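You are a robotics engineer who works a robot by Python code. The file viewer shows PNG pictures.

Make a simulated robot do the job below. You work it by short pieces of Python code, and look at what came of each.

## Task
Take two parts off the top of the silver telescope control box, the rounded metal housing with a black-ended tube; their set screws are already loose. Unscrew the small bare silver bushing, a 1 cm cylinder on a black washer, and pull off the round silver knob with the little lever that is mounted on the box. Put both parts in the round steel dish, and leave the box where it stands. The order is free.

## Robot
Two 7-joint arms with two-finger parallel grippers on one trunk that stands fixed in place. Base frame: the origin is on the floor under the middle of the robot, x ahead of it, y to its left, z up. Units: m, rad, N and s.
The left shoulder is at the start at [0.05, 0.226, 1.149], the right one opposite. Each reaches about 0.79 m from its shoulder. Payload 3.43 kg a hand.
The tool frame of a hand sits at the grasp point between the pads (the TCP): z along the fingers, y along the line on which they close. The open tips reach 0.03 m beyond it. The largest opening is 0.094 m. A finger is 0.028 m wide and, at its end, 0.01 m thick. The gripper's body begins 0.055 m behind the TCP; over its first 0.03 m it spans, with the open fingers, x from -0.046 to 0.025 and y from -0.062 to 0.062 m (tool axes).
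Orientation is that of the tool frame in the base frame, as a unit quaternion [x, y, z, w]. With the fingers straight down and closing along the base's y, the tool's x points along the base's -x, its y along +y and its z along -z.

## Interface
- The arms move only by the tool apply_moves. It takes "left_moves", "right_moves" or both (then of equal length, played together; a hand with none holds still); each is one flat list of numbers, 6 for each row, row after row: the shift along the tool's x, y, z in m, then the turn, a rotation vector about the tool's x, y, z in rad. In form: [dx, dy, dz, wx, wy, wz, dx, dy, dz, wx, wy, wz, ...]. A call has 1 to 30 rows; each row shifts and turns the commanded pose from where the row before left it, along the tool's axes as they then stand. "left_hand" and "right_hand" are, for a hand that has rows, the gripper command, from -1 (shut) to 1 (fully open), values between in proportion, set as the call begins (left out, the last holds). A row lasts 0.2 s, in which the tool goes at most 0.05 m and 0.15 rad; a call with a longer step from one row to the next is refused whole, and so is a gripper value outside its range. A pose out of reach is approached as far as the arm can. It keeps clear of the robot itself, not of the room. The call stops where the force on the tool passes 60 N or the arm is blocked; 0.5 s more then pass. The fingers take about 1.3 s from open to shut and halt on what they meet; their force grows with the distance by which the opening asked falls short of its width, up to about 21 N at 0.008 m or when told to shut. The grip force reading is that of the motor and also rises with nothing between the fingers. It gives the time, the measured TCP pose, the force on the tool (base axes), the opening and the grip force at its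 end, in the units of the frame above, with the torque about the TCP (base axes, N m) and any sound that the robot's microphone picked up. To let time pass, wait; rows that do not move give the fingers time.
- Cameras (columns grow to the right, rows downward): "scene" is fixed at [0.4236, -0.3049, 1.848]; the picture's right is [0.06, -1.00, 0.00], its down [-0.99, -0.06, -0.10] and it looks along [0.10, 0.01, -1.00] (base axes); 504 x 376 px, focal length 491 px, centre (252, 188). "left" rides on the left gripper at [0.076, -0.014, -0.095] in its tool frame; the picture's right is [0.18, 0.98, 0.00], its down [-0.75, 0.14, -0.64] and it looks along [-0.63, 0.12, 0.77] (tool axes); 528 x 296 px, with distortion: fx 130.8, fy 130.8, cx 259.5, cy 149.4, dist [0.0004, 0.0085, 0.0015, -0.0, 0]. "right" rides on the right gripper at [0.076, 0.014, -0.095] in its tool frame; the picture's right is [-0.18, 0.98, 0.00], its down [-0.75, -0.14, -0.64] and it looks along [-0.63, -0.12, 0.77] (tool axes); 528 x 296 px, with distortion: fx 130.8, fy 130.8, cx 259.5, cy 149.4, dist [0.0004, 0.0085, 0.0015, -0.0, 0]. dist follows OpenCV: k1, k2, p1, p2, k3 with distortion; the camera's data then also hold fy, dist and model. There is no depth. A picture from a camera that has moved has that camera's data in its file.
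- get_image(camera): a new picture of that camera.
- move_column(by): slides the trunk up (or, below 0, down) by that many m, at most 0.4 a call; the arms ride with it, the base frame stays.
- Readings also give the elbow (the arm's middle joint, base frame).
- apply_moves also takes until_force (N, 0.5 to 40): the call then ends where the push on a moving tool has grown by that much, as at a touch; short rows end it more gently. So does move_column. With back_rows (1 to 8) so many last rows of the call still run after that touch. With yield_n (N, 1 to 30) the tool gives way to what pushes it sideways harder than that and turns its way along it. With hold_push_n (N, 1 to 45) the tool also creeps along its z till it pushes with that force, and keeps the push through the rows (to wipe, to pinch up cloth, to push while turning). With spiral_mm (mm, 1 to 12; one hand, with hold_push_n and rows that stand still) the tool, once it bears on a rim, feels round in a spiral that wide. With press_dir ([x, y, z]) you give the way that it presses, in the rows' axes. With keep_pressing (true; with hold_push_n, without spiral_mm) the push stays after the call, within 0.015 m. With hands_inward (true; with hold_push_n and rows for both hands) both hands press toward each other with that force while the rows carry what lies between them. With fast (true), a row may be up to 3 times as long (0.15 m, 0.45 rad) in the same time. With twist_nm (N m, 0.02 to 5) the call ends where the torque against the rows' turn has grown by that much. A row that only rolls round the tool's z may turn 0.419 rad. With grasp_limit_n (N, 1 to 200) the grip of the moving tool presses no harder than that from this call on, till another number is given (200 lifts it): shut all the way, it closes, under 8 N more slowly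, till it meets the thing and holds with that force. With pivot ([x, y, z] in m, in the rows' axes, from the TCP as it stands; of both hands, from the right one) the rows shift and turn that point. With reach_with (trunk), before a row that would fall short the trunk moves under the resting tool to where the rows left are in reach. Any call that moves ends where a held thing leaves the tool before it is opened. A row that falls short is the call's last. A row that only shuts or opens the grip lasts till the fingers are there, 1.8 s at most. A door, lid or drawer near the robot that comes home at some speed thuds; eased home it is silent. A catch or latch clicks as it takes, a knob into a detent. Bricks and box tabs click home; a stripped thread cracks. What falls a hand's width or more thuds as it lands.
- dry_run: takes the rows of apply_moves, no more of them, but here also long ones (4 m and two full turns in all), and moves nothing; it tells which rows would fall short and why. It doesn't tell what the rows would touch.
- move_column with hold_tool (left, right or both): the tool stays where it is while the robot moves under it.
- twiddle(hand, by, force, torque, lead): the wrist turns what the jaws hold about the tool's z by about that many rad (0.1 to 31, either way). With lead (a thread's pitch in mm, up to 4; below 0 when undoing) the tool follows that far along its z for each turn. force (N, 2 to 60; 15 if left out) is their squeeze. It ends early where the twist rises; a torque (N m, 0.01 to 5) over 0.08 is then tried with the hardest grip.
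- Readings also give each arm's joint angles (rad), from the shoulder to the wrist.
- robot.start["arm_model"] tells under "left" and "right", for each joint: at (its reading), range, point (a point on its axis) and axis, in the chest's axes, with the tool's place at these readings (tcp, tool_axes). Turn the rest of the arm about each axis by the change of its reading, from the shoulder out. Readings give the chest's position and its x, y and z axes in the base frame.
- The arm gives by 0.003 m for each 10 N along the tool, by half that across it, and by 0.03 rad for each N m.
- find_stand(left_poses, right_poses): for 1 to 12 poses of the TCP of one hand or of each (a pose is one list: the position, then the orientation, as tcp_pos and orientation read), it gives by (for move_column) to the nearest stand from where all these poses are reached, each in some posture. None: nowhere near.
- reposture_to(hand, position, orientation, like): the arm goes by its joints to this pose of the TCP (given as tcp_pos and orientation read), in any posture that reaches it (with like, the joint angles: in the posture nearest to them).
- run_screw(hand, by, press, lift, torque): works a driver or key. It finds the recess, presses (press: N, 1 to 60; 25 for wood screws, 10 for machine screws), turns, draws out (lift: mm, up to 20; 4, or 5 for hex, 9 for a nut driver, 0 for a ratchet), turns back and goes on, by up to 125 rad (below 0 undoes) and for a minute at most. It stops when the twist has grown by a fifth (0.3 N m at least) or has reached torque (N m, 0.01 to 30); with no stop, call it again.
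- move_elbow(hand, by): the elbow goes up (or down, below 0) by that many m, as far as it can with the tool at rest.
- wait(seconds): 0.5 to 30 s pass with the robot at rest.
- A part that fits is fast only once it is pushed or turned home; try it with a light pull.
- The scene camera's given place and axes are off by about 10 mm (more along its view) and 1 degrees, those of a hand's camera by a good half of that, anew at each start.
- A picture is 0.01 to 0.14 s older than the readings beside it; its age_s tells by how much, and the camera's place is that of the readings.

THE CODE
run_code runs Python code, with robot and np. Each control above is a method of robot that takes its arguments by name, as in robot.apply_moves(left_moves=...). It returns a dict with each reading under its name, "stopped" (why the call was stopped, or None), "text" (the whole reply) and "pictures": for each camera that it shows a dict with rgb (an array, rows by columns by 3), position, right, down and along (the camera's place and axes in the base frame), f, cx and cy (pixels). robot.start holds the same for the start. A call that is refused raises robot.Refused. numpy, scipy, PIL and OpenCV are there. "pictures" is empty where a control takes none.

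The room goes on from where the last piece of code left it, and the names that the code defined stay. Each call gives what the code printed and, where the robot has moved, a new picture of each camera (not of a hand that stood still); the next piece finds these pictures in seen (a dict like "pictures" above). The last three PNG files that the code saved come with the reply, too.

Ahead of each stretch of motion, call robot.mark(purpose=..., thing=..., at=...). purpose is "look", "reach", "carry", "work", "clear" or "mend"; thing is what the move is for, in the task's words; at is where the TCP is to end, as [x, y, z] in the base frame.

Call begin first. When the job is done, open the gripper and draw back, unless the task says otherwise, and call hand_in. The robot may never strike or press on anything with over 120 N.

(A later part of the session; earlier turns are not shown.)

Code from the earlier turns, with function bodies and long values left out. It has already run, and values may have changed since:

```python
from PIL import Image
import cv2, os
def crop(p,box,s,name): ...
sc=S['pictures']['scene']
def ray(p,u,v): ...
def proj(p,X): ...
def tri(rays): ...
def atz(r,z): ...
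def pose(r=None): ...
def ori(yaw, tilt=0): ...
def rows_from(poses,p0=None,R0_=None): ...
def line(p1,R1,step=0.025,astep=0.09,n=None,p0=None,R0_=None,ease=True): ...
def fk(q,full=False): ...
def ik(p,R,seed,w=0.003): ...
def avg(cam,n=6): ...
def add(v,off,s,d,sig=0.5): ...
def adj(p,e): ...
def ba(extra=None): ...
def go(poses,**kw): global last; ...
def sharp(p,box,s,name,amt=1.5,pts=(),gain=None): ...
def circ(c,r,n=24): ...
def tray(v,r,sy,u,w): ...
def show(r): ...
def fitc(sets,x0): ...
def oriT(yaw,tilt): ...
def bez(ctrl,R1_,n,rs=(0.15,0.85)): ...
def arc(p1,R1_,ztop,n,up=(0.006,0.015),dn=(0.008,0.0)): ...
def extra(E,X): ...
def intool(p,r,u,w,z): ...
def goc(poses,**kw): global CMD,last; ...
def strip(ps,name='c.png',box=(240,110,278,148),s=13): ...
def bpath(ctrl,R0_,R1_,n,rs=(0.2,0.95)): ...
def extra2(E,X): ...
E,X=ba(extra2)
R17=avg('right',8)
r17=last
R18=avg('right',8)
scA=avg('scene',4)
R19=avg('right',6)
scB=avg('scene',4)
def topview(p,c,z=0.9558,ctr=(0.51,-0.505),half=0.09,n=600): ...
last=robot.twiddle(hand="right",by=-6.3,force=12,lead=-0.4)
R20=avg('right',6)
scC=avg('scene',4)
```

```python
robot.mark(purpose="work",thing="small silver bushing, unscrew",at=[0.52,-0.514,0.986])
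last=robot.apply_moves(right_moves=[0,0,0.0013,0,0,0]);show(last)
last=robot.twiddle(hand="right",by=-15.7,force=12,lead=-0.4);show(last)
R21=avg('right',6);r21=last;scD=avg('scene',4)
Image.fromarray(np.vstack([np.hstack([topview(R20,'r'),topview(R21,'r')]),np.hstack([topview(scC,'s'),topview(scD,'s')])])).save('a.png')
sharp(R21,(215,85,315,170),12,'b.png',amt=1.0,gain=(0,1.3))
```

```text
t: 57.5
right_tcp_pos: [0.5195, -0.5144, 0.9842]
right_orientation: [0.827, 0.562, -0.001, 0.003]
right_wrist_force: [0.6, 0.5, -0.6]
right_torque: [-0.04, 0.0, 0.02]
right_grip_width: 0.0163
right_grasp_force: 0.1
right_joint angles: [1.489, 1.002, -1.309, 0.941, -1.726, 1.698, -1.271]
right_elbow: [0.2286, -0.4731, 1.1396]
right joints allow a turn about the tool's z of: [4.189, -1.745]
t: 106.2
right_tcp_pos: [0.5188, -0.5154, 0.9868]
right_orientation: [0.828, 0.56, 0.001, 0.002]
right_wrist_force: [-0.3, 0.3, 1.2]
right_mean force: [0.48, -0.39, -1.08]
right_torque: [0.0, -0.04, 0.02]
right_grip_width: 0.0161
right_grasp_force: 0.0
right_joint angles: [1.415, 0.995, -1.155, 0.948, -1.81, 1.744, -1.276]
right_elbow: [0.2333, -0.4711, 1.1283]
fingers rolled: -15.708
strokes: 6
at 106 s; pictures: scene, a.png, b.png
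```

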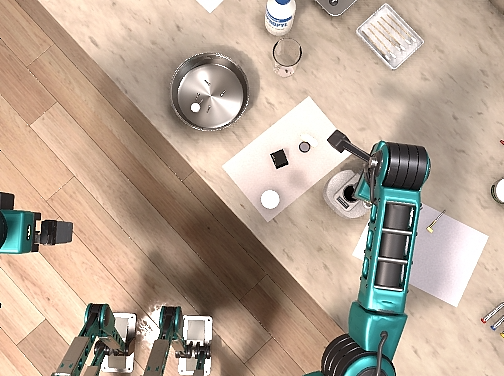

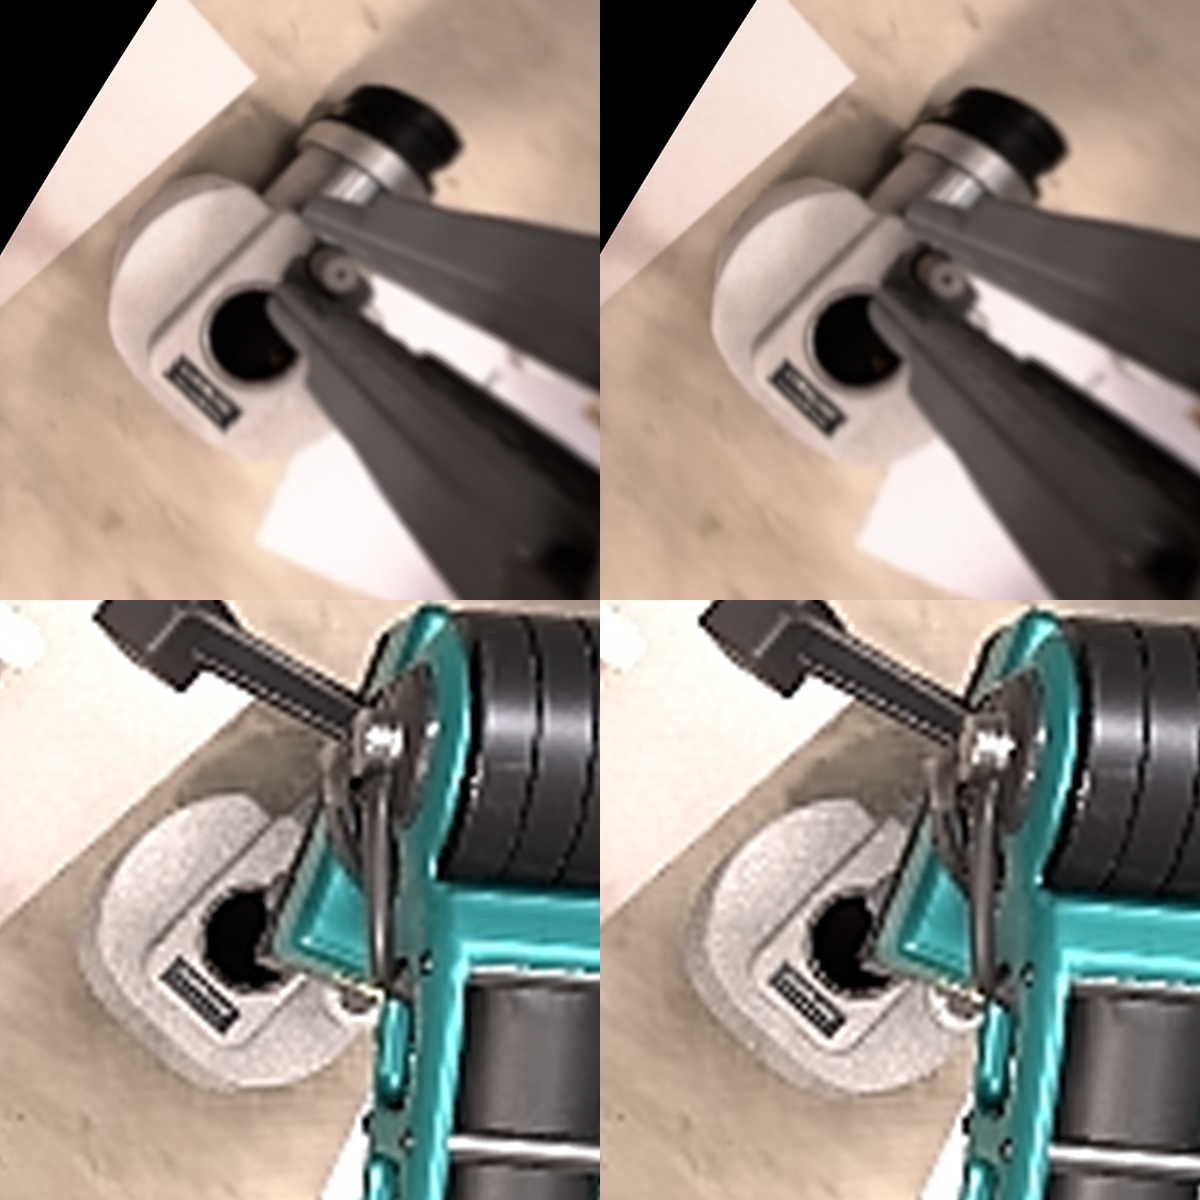

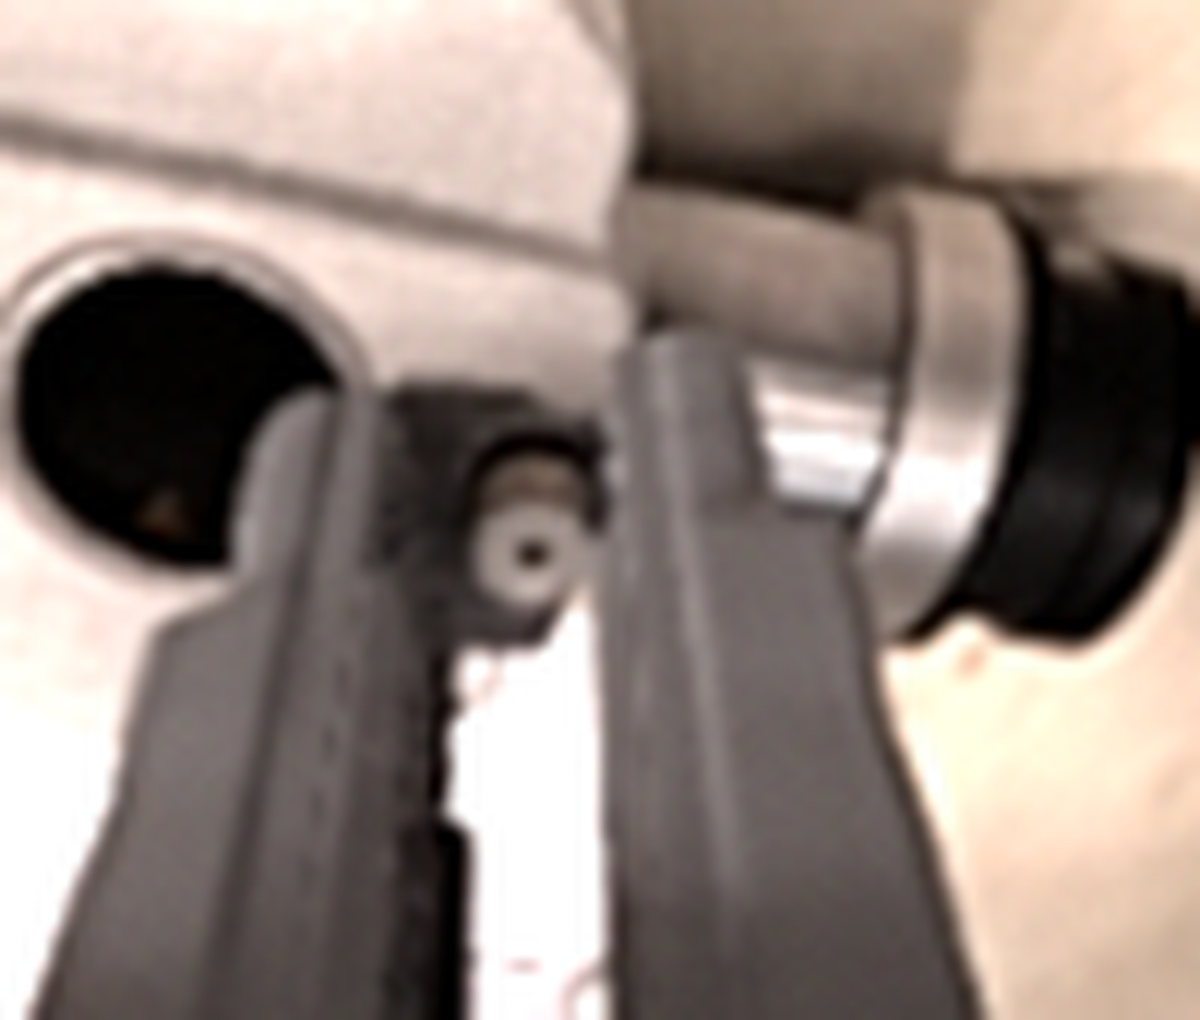

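```python
strip([R17,R20,R21],box=(247,115,272,140),s=20)
from scipy.ndimage import map_coordinates
for n,p,u in [('R17',R17,261.0),('R20',R20,258.4),('R21',R21,258.9)]:
    g=p['rgb'].astype(float).mean(2);v=np.arange(117,137,1.0)
    print(n,map_coordinates(g,[v,np.full(len(v),u)],order=1).round().astype(int))
```

```text
R17 [ 46  43  44  46  28  24  46  53  52  51  47  46  46  39  32  40  50  72
 106 124]
R20 [114 102  79  44  31  54  59  58  73 100 113 111  88  70  95 116 110  83
  63  59]
R21 [ 89  63  51  39  17  22  49  63  63  70  94 104  98  69  60  97 123 119
  89  65]
at 106 s; pictures: c.png
```

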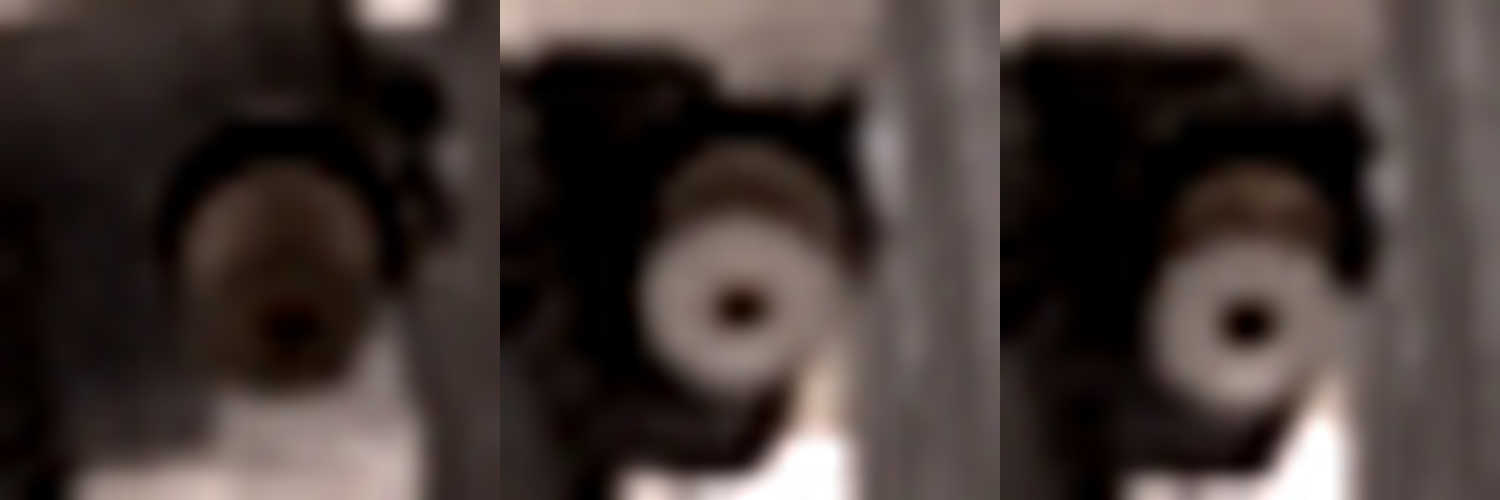

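```python
def gray(a): return a.astype(np.float32).mean(2)
def darkc(g,c,r):
    yy,xx=np.mgrid[:g.shape[0],:g.shape[1]];c=np.array(c,float)
    for _ in range(6):
        m=(xx-c[0])**2+(yy-c[1])**2<r*r
        th=(g[m].min()+g[m].max())/2;w=np.clip(th-g,0,None)*m
        c=np.array([(w*xx).sum(),(w*yy).sum()])/w.sum()
    return c
ref=gray(topview(R20,'r'))
mask=np.zeros((600,600),np.uint8);cv2.fillPoly(mask,[np.array([(135,345),(262,208),(280,218),(250,290),(262,335),(262,385),(225,445),(170,420)])],255)
def bush_rel(p,guess):
    g=gray(topview(p,'r'));W=np.eye(2,3,dtype=np.float32)
    for bl in (15,5): cc,W=cv2.findTransformECC(ref,g,W,cv2.MOTION_EUCLIDEAN,(3,200,1e-7),mask,bl)
    c=darkc(g,guess,8);Wi=cv2.invertAffineTransform(W)
    return Wi@np.r_[c,1],cc,np.degrees(np.arctan2(W[1,0],W[0,0])),cv2.warpAffine(topview(p,'r'),Wi,(600,600))
outs=[]
for n,p,gs in [('R19',R19,(330,278)),('R20',R20,(340,274)),('R21',R21,(346,279))]:
    a=bush_rel(p,gs);print(n,a[:3]);outs.append(cv2.resize(a[3][190:440,140:390],(500,500)))
Image.fromarray(np.hstack(outs)).save('a.png')
```

```text
R19 (array([337.1648, 275.4814]), 0.9961225013847513, np.float32(0.5719893))
R20 (array([340.6217, 274.4972]), 1.000000002232024, np.float32(-2.2043564e-10))
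R21 (array([342.9242, 274.6914]), 0.996024357351567, np.float32(-0.078788556))
at 106 s; pictures: a.png
```

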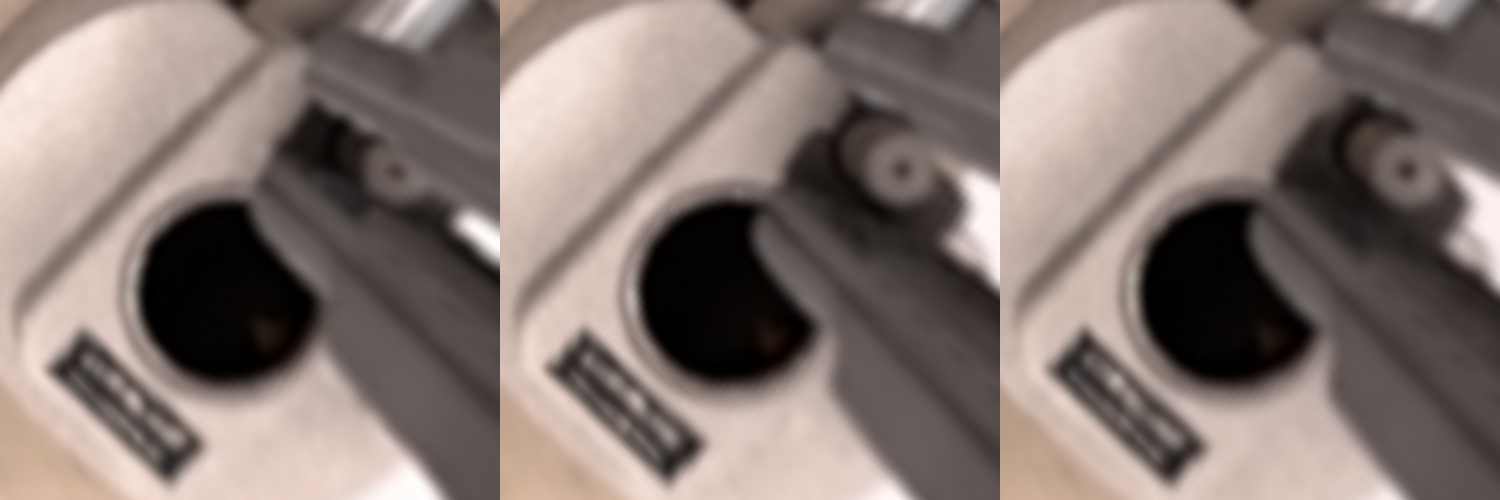

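```python
robot.mark(purpose="work",thing="small silver bushing, unscrew",at=[0.519,-0.515,0.987])
last=robot.apply_moves(right_moves=[0,0,0.0025,0,0,0]);show(last)
last=robot.twiddle(hand="right",by=-18.8,force=12,lead=-0.3);show(last)
R22=avg('right',6);r22=last;scE=avg('scene',4)
Image.fromarray(np.vstack([np.hstack([topview(R21,'r'),topview(R22,'r')]),np.hstack([topview(scD,'s'),topview(scE,'s')])])).save('a.png')
sharp(R22,(215,85,315,170),12,'b.png',amt=1.0,gain=(0,1.3))
```

```text
t: 106.7
right_tcp_pos: [0.5199, -0.5142, 0.9834]
right_orientation: [0.828, 0.561, 0.001, 0.002]
right_wrist_force: [-0.1, -0.6, -0.4]
right_torque: [-0.01, 0.06, -0.02]
right_grip_width: 0.0161
right_grasp_force: 0.0
right_joint angles: [1.412, 0.99, -1.157, 0.942, -1.812, 1.74, -1.279]
right_elbow: [0.2292, -0.4706, 1.1266]
right joints allow a turn about the tool's z of: [4.363, -1.745]
t: 117.6
right_tcp_pos: [0.5189, -0.5143, 0.9885]
right_orientation: [0.268, 0.963, -0.002, 0.001]
right_wrist_force: [0.3, -0.3, 0.6]
right_torque: [-0.01, 0.03, 0.01]
right_grip_width: 0.0089
right_grasp_force: 13.8
right_joint angles: [1.447, 0.995, -1.208, 0.944, -1.785, 1.737, -2.681]
right_elbow: [0.2288, -0.4709, 1.1359]
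fingers rolled: -4.538
strokes: 2
stopped: it has come off its thread and is still held
at 118 s; pictures: scene, right, a.png, b.png
```

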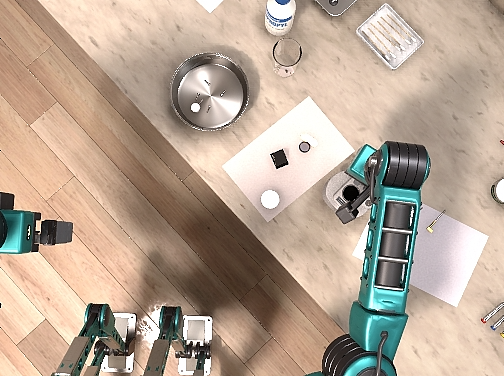

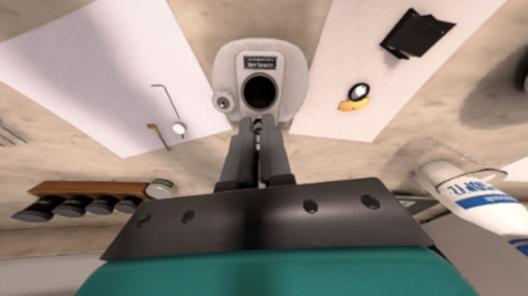

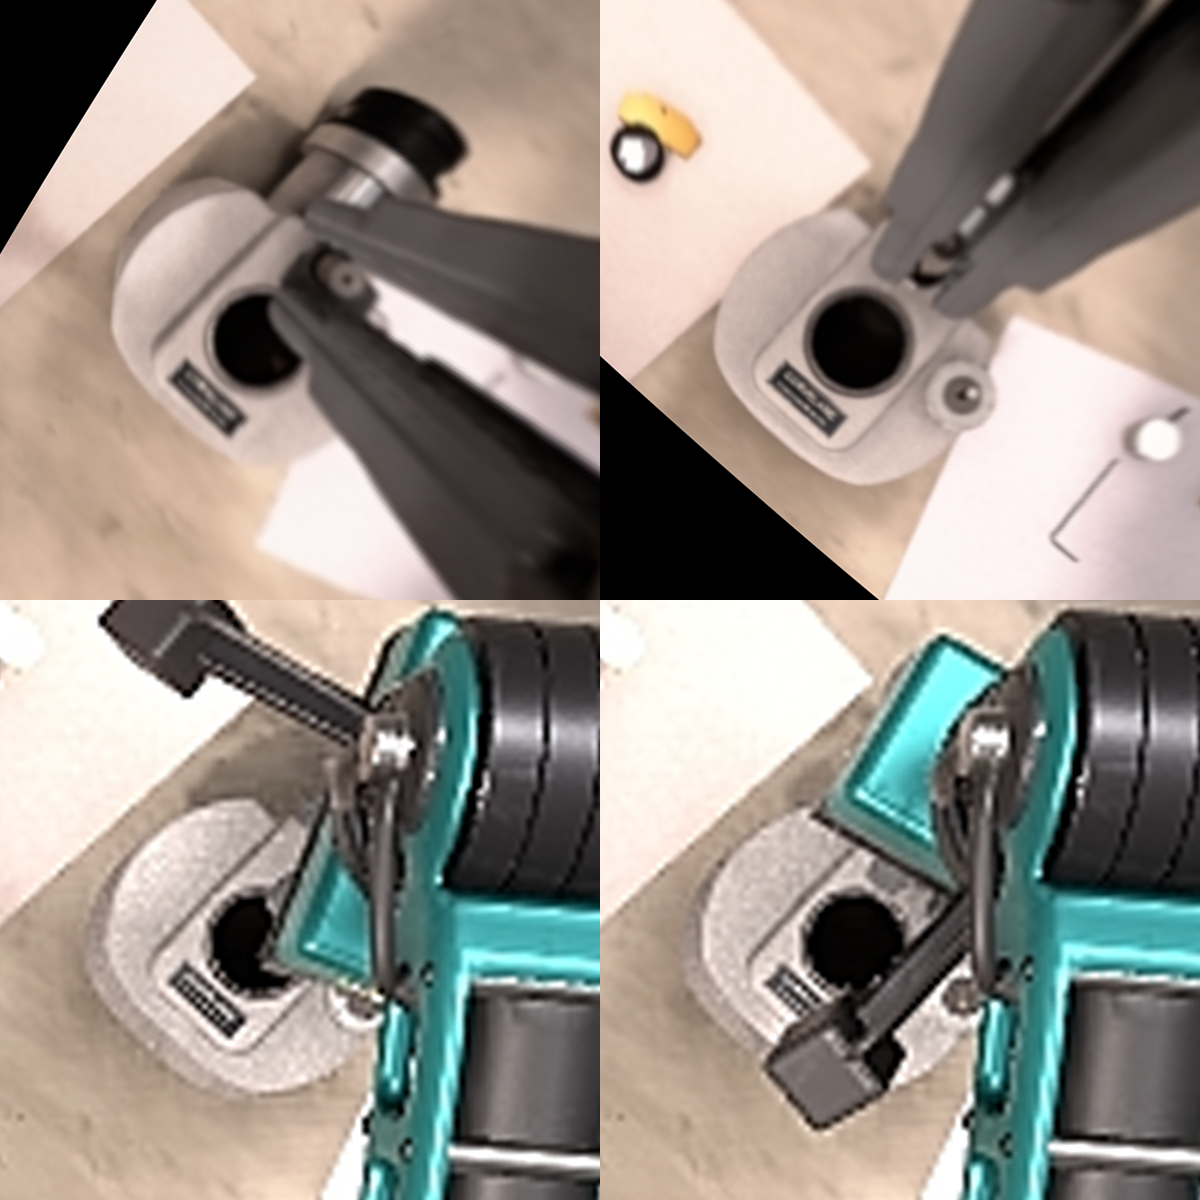

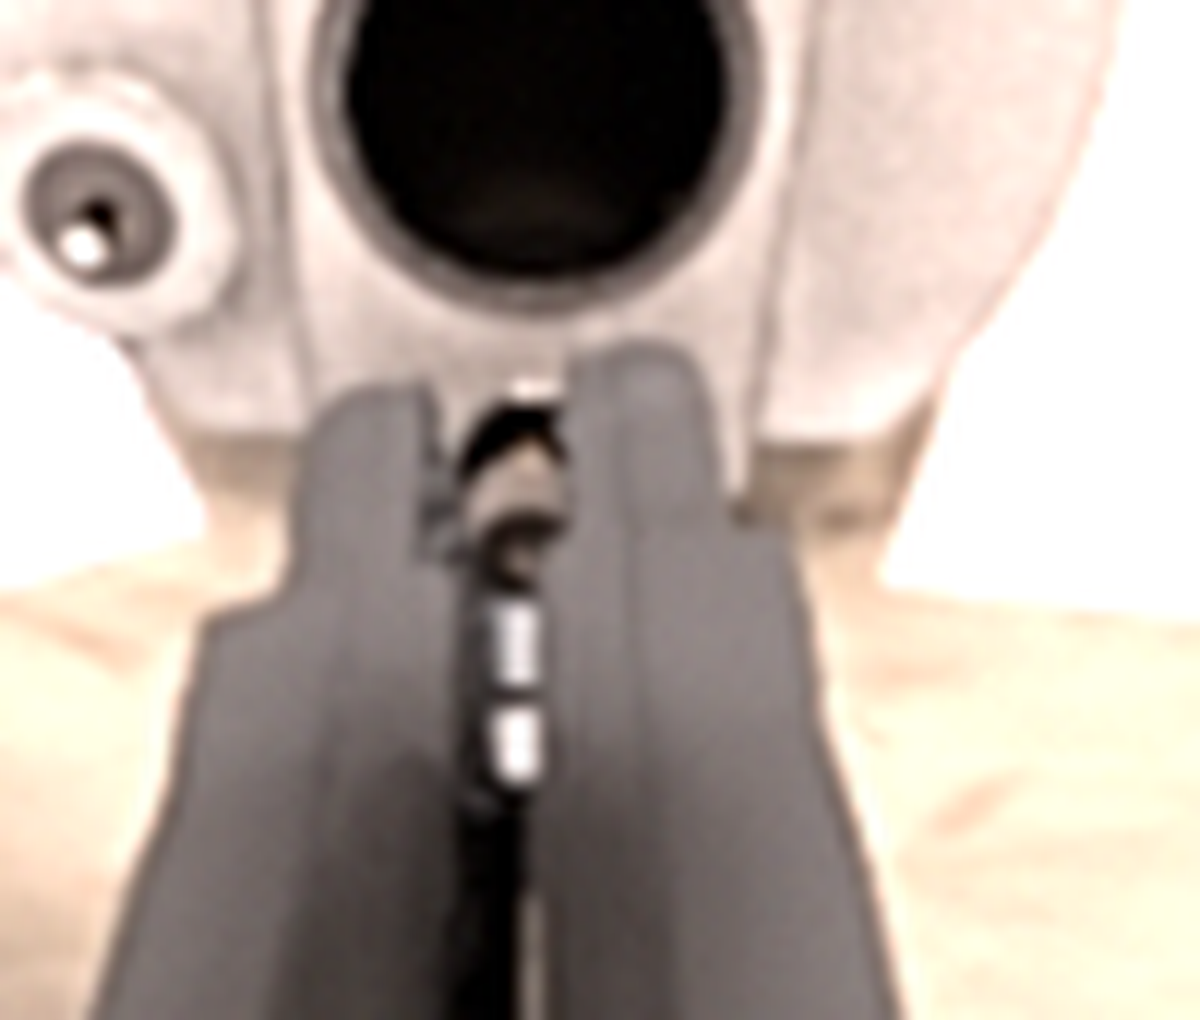

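```python
CMD=list(pose());p0=CMD[0]
PD2=np.array((0.653,-0.247,0.958));RD2=oriT(-12,6)
ps=[(p0+[0,0,0.003],CMD[1]),(p0+[0,0,0.007],CMD[1])]
ps+=bpath([p0+[0,0,0.008],(p0[0],p0[1],1.025),(p0[0]+0.01,p0[1]+0.01,1.02),(PD2[0],PD2[1],1.02),(PD2[0],PD2[1],1.025),PD2],CMD[1],RD2,17)
for p,_ in ps: print(p,round(np.linalg.norm(p[:2]-[0.677,-0.2236]),3))
t=robot.dry_run(right_moves=rows_from(ps+[(PD2-[0,0,0.016],RD2)],*CMD))['text'];print(t)
if 'every row' in t:
    robot.mark(purpose="carry",thing="small silver bushing to the round steel dish",at=[0.653,-0.247,0.945])
    goc(ps)
    R23=avg('right',8);r23=last
    crop(R23,(170,50,350,190),7,'a.png')
    sc4=avg('scene',8)
    crop(sc4,(310,140,410,240),10,'b.png')
```

```text
[ 0.5189 -0.5143  0.9915] 0.331
[ 0.5189 -0.5143  0.9955] 0.331
[ 0.519  -0.5142  0.9999] 0.331
[ 0.5211 -0.5106  1.0084] 0.327
[ 0.5279 -0.4983  1.014 ] 0.313
[ 0.537  -0.4809  1.0168] 0.293
[ 0.5478 -0.46    1.0183] 0.269
[ 0.5598 -0.4363  1.0191] 0.243
[ 0.5726 -0.4106  1.0193] 0.214
[ 0.586  -0.3838  1.019 ] 0.184
[ 0.5994 -0.3566  1.0182] 0.154
[ 0.6126 -0.3298  1.0166] 0.124
[ 0.6252 -0.3041  1.014 ] 0.096
[ 0.6367 -0.2806  1.0094] 0.07
[ 0.6463 -0.2608  1.001 ] 0.048
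[ 0.6518 -0.2495  0.9861] 0.036
[ 0.6529 -0.2472  0.9712] 0.034
[ 0.653  -0.247   0.9614] 0.034
[ 0.653 -0.247  0.958] 0.034
every row is in reach
t: 121.7
right_tcp_pos: [0.6531, -0.2466, 0.9578]
right_orientation: [0.105, 0.993, 0.006, 0.053]
right_wrist_force: [-0.3, -0.3, 0.0]
right_torque: [-0.01, 0.0, -0.03]
right_grip_width: 0.0089
right_grasp_force: 13.4
right_joint angles: [1.485, 0.319, -1.281, 0.599, -1.861, 1.546, -2.674]
right_elbow: [0.3452, -0.2997, 1.1257]
right joints allow a turn about the tool's z of: [5.76, -0.349]
at 122 s; pictures: scene, right, a.png, b.png
```

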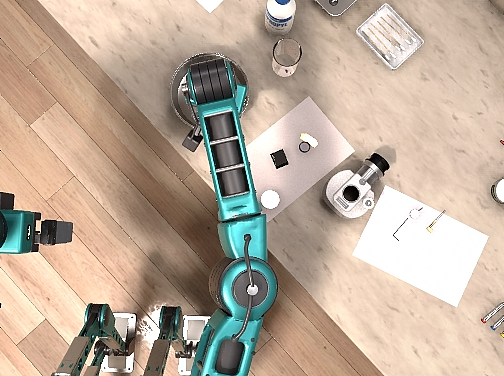

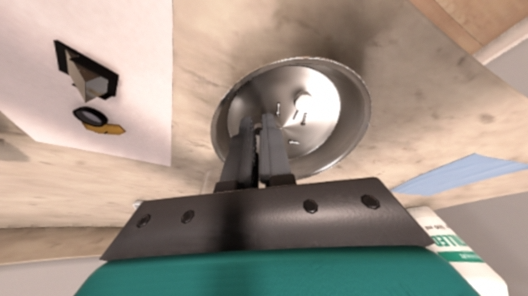

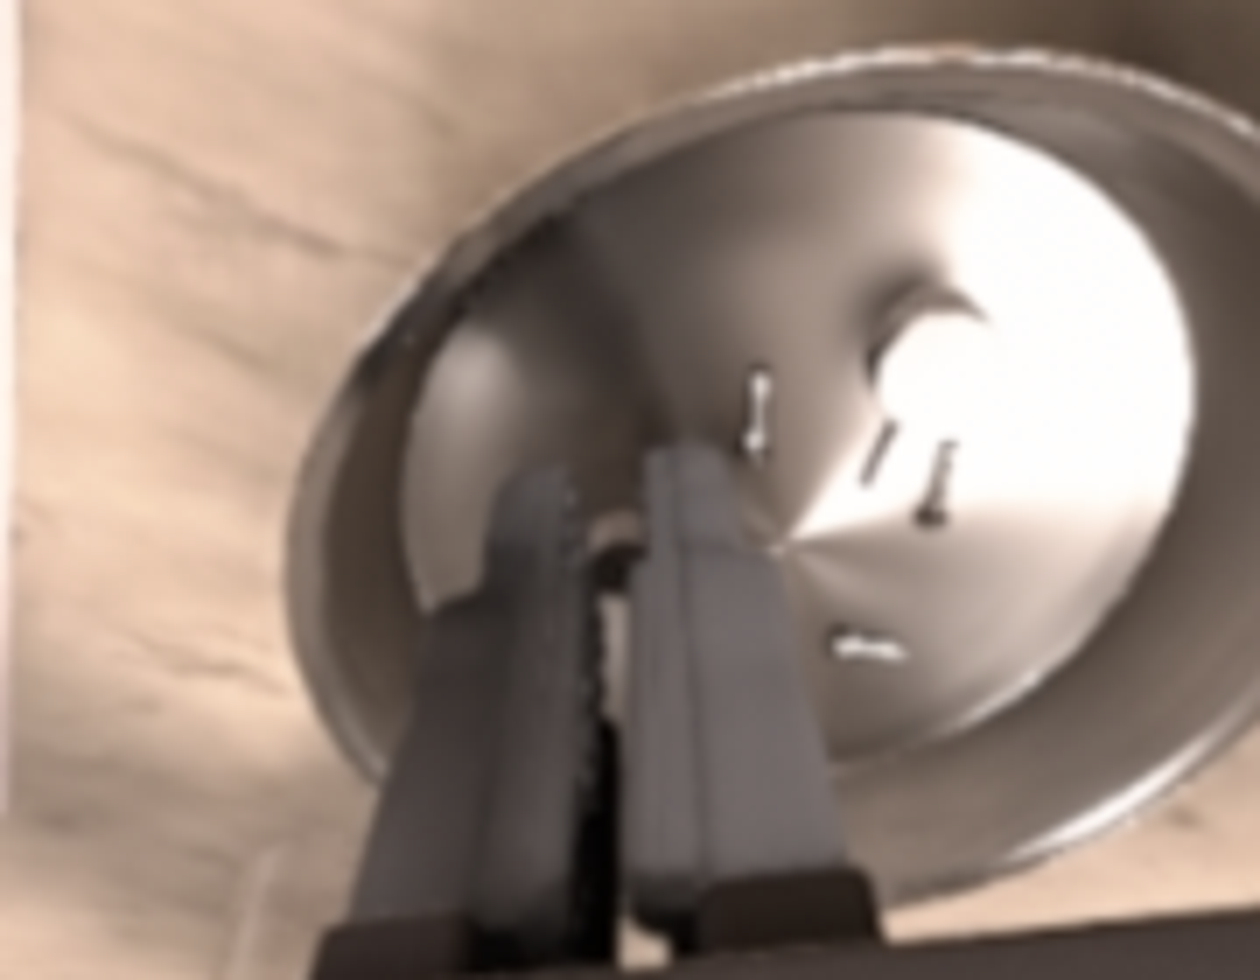

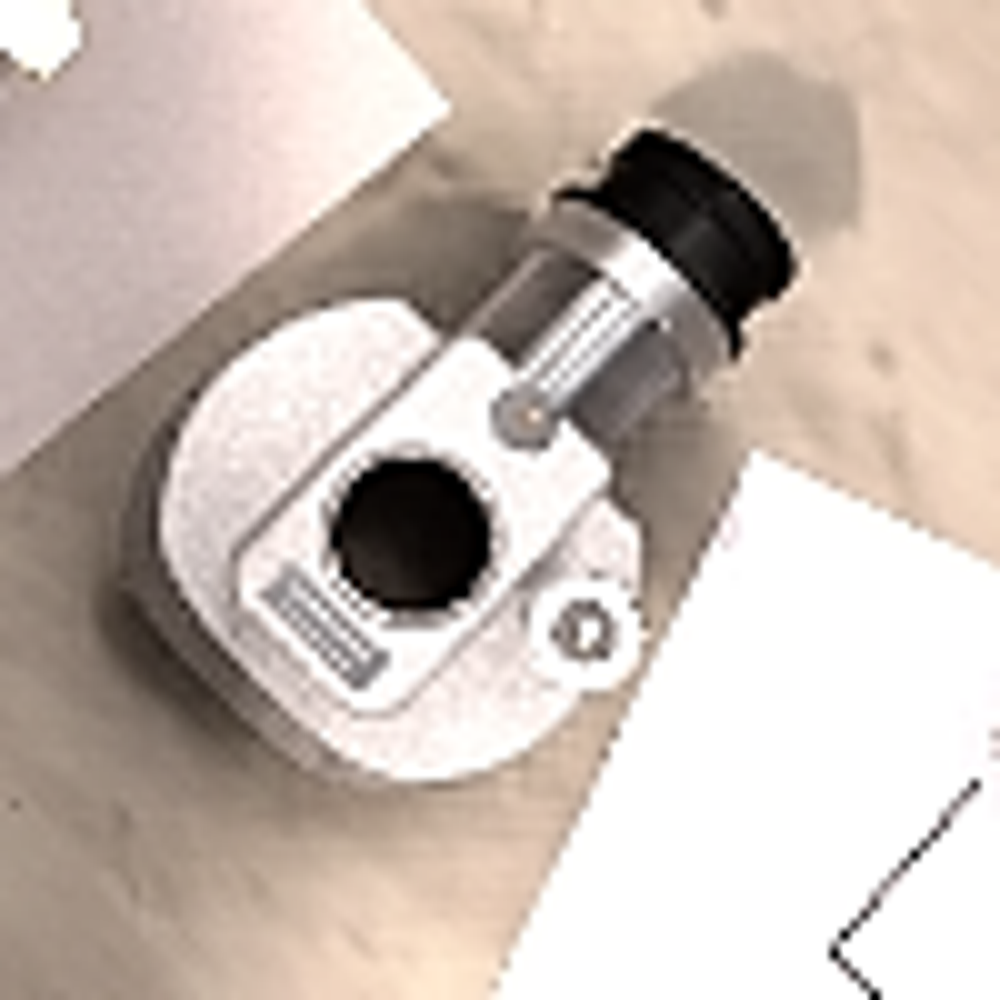

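```python
robot.mark(purpose="carry",thing="small silver bushing onto the dish floor",at=[0.653,-0.247,0.945])
ps=[((PD2[0],PD2[1],z),RD2) for z in (0.954,0.9505,0.948,0.9465,0.945,0.9438,0.9426,0.9414,0.940,0.939)]
goc(ps,until_force=2)
CMD=[np.array((PD2[0],PD2[1],last['right_tcp_pos'][2])),RD2]
if 'stopped in' in last['text']:
    robot.mark(purpose="clear",thing="small silver bushing in the dish",at=[float(a) for a in CMD[0]])
    last=robot.apply_moves(right_moves=[0]*6,right_hand=-0.65,grasp_limit_n=200);show(last)
R24=avg('right',6)
crop(R24,(190,50,370,190),7,'a.png')
```

```text
t: 123.7
right_tcp_pos: [0.6518, -0.2464, 0.9451]
right_orientation: [0.105, 0.993, 0.006, 0.053]
right_wrist_force: [-1.1, 0.2, 0.8]
right_torque: [0.0, 0.0, -0.01]
right_grip_width: 0.0089
right_grasp_force: 13.5
right_joint angles: [1.464, 0.321, -1.286, 0.6, -1.862, 1.524, -2.672]
right_elbow: [0.3435, -0.305, 1.124]
right joints allow a turn about the tool's z of: [5.76, -0.349]
stopped in row 8 (right hand): the force on the tool changed by as much as was asked; the commanded pose now lies on the row's line, as far along as the tool got
t: 124.3
right_tcp_pos: [0.6518, -0.2463, 0.9452]
right_orientation: [0.105, 0.993, 0.006, 0.053]
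right_wrist_force: [0.0, 0.8, 0.3]
right_mean force: [-0.22, -0.12, 0.55]
right_torque: [-0.02, -0.02, 0.0]
right_grip_width: 0.016
right_grasp_force: 0.0
right_joint angles: [1.464, 0.321, -1.286, 0.6, -1.862, 1.524, -2.672]
right_elbow: [0.3435, -0.305, 1.124]
right joints allow a turn about the tool's z of: [5.76, -0.349]
at 124 s; pictures: scene, right, a.png
```

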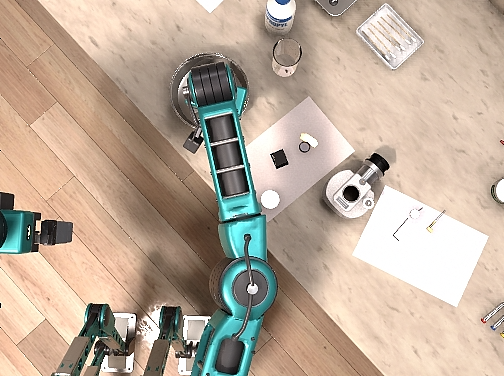

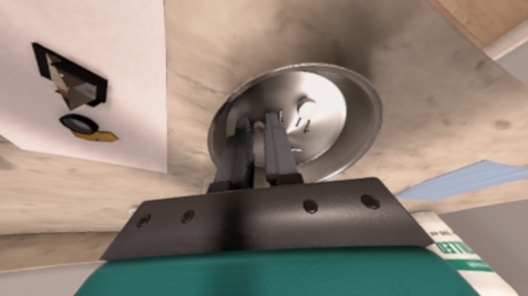

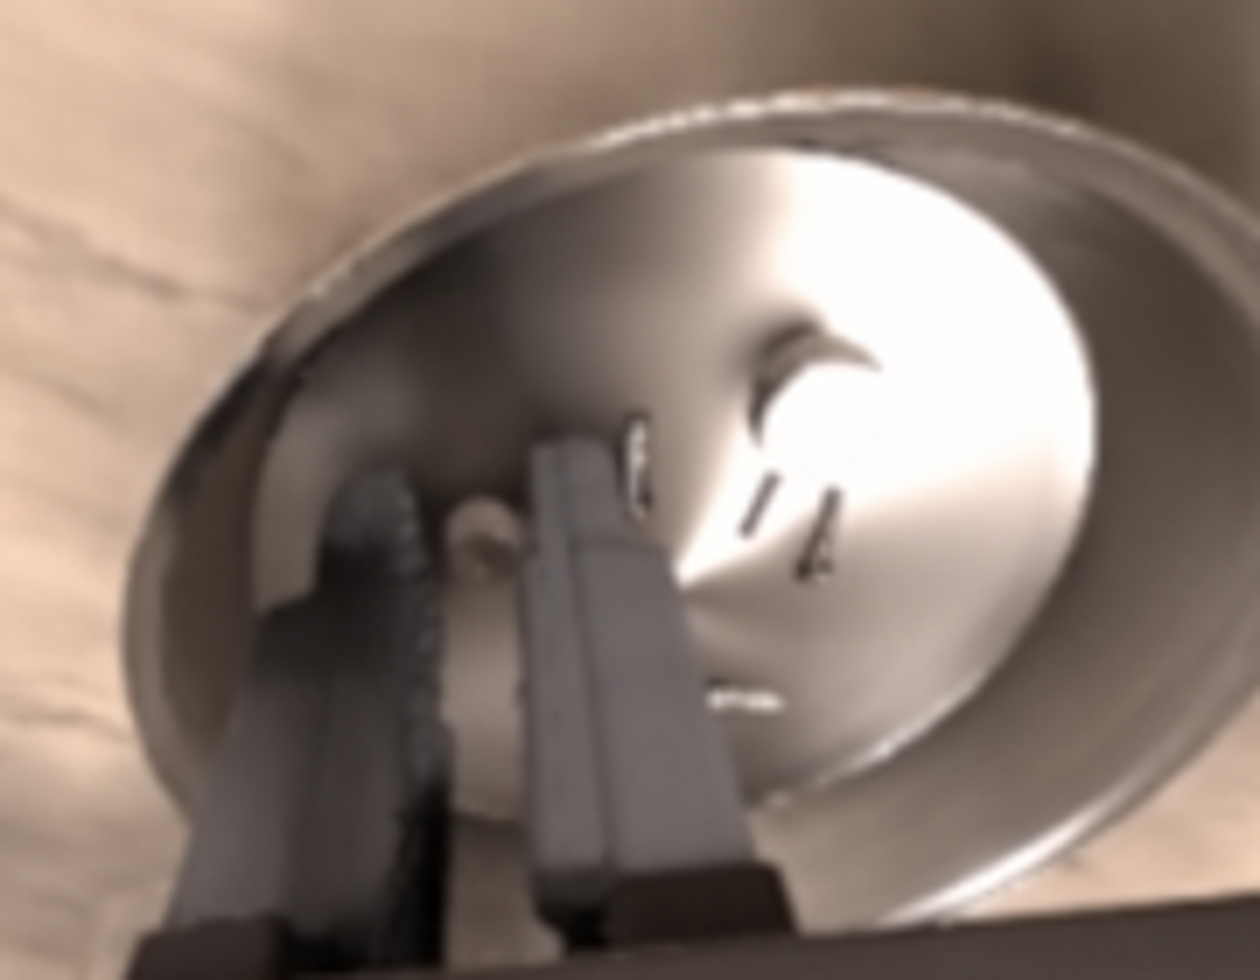

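```python
PE=np.array((0.52,-0.31,1.09))
robot.mark(purpose="clear",thing="round steel dish with both parts",at=[float(a) for a in PE])
goc([(CMD[0]+[0,0,d],RD2) for d in (0.007,0.022,0.045)])
goc(bpath([CMD[0],CMD[0]+[-0.01,0,0.06],PE],RD2,ori(-25),8),right_hand=1)
sc5=avg('scene',8)
crop(sc5,(160,45,260,145),9,'a.png')
Image.fromarray(np.hstack([sc['rgb'],sc5['rgb']])).resize((1512,564),Image.BICUBIC).save('b.png')
```

```text
t: 125.3
right_tcp_pos: [0.6534, -0.2471, 0.9918]
right_orientation: [0.105, 0.993, 0.006, 0.053]
right_wrist_force: [-0.5, -0.1, 0.0]
right_torque: [-0.02, 0.01, 0.0]
right_grip_width: 0.0161
right_grasp_force: 0.0
right_joint angles: [1.541, 0.316, -1.281, 0.592, -1.848, 1.599, -2.679]
right_elbow: [0.3463, -0.3028, 1.1462]
right joints allow a turn about the tool's z of: [5.76, -0.349]
t: 127.3
right_tcp_pos: [0.5186, -0.31, 1.0892]
right_orientation: [0.216, 0.976, -0.002, 0.002]
right_wrist_force: [0.5, -0.7, 0.8]
right_torque: [0.01, 0.03, 0.0]
right_grip_width: 0.0941
right_grasp_force: 0.1
right_joint angles: [1.782, 0.826, -1.47, 1.34, -1.491, 1.85, -2.173]
right_elbow: [0.2663, -0.4359, 1.1955]
right joints allow a turn about the tool's z of: [5.236, -0.698]
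at 127 s; pictures: scene, right, a.png, b.png
```

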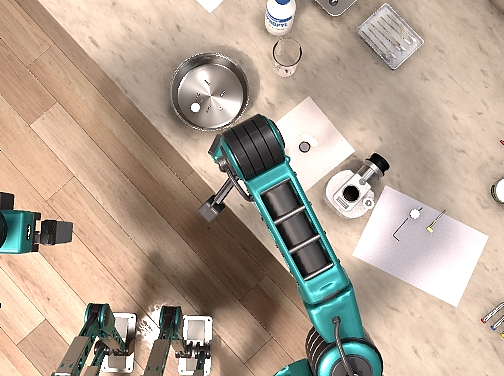

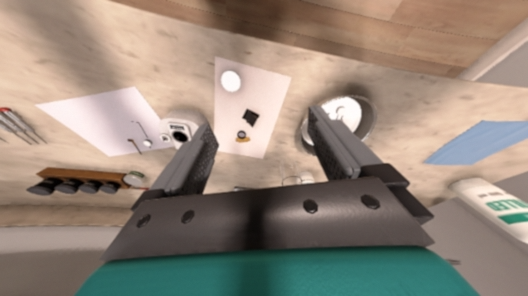

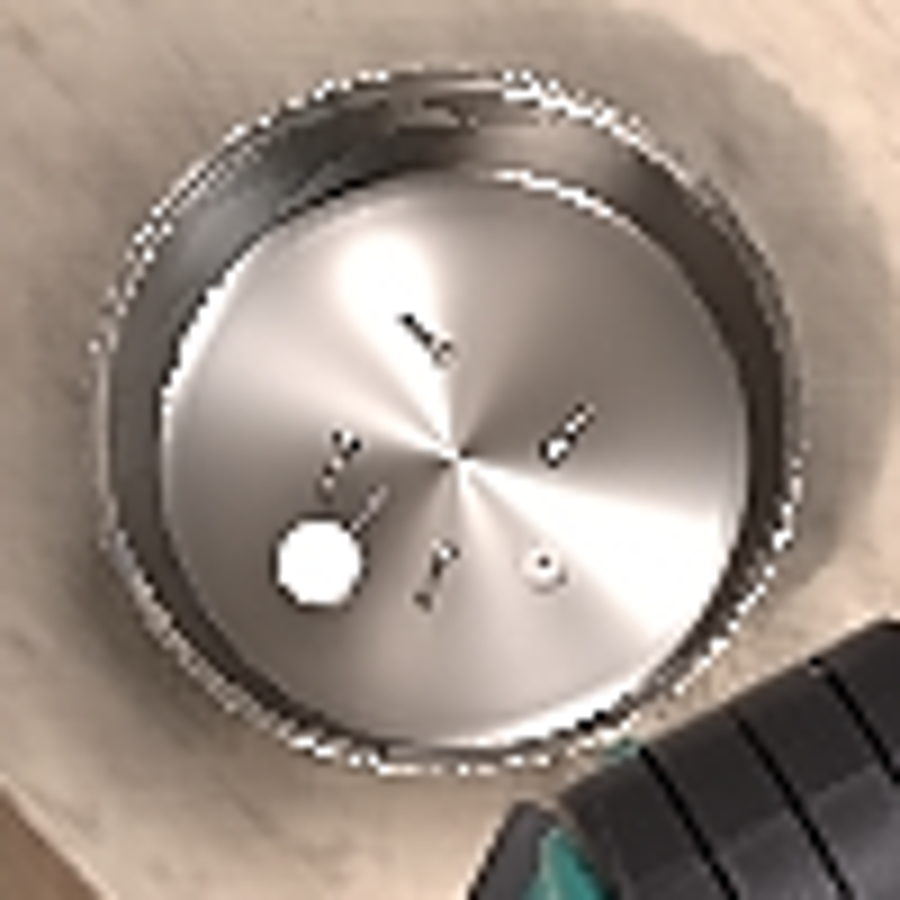

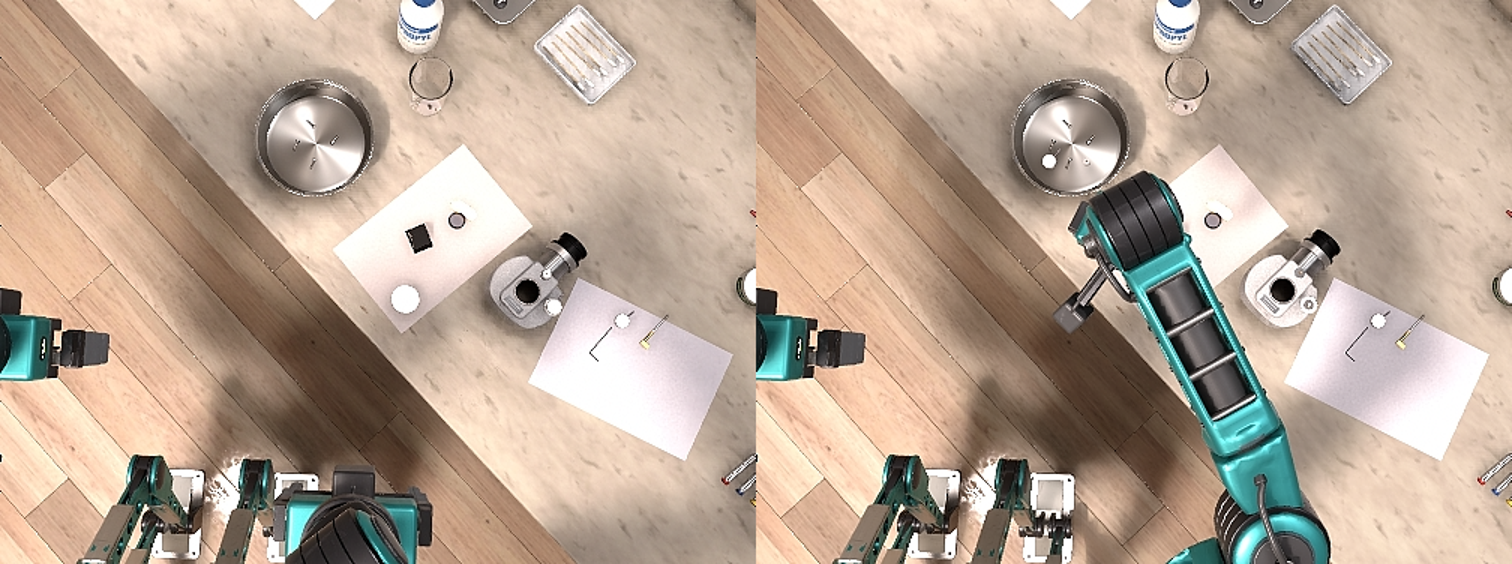

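Request:
hand_in()

```text
Handed in.
```

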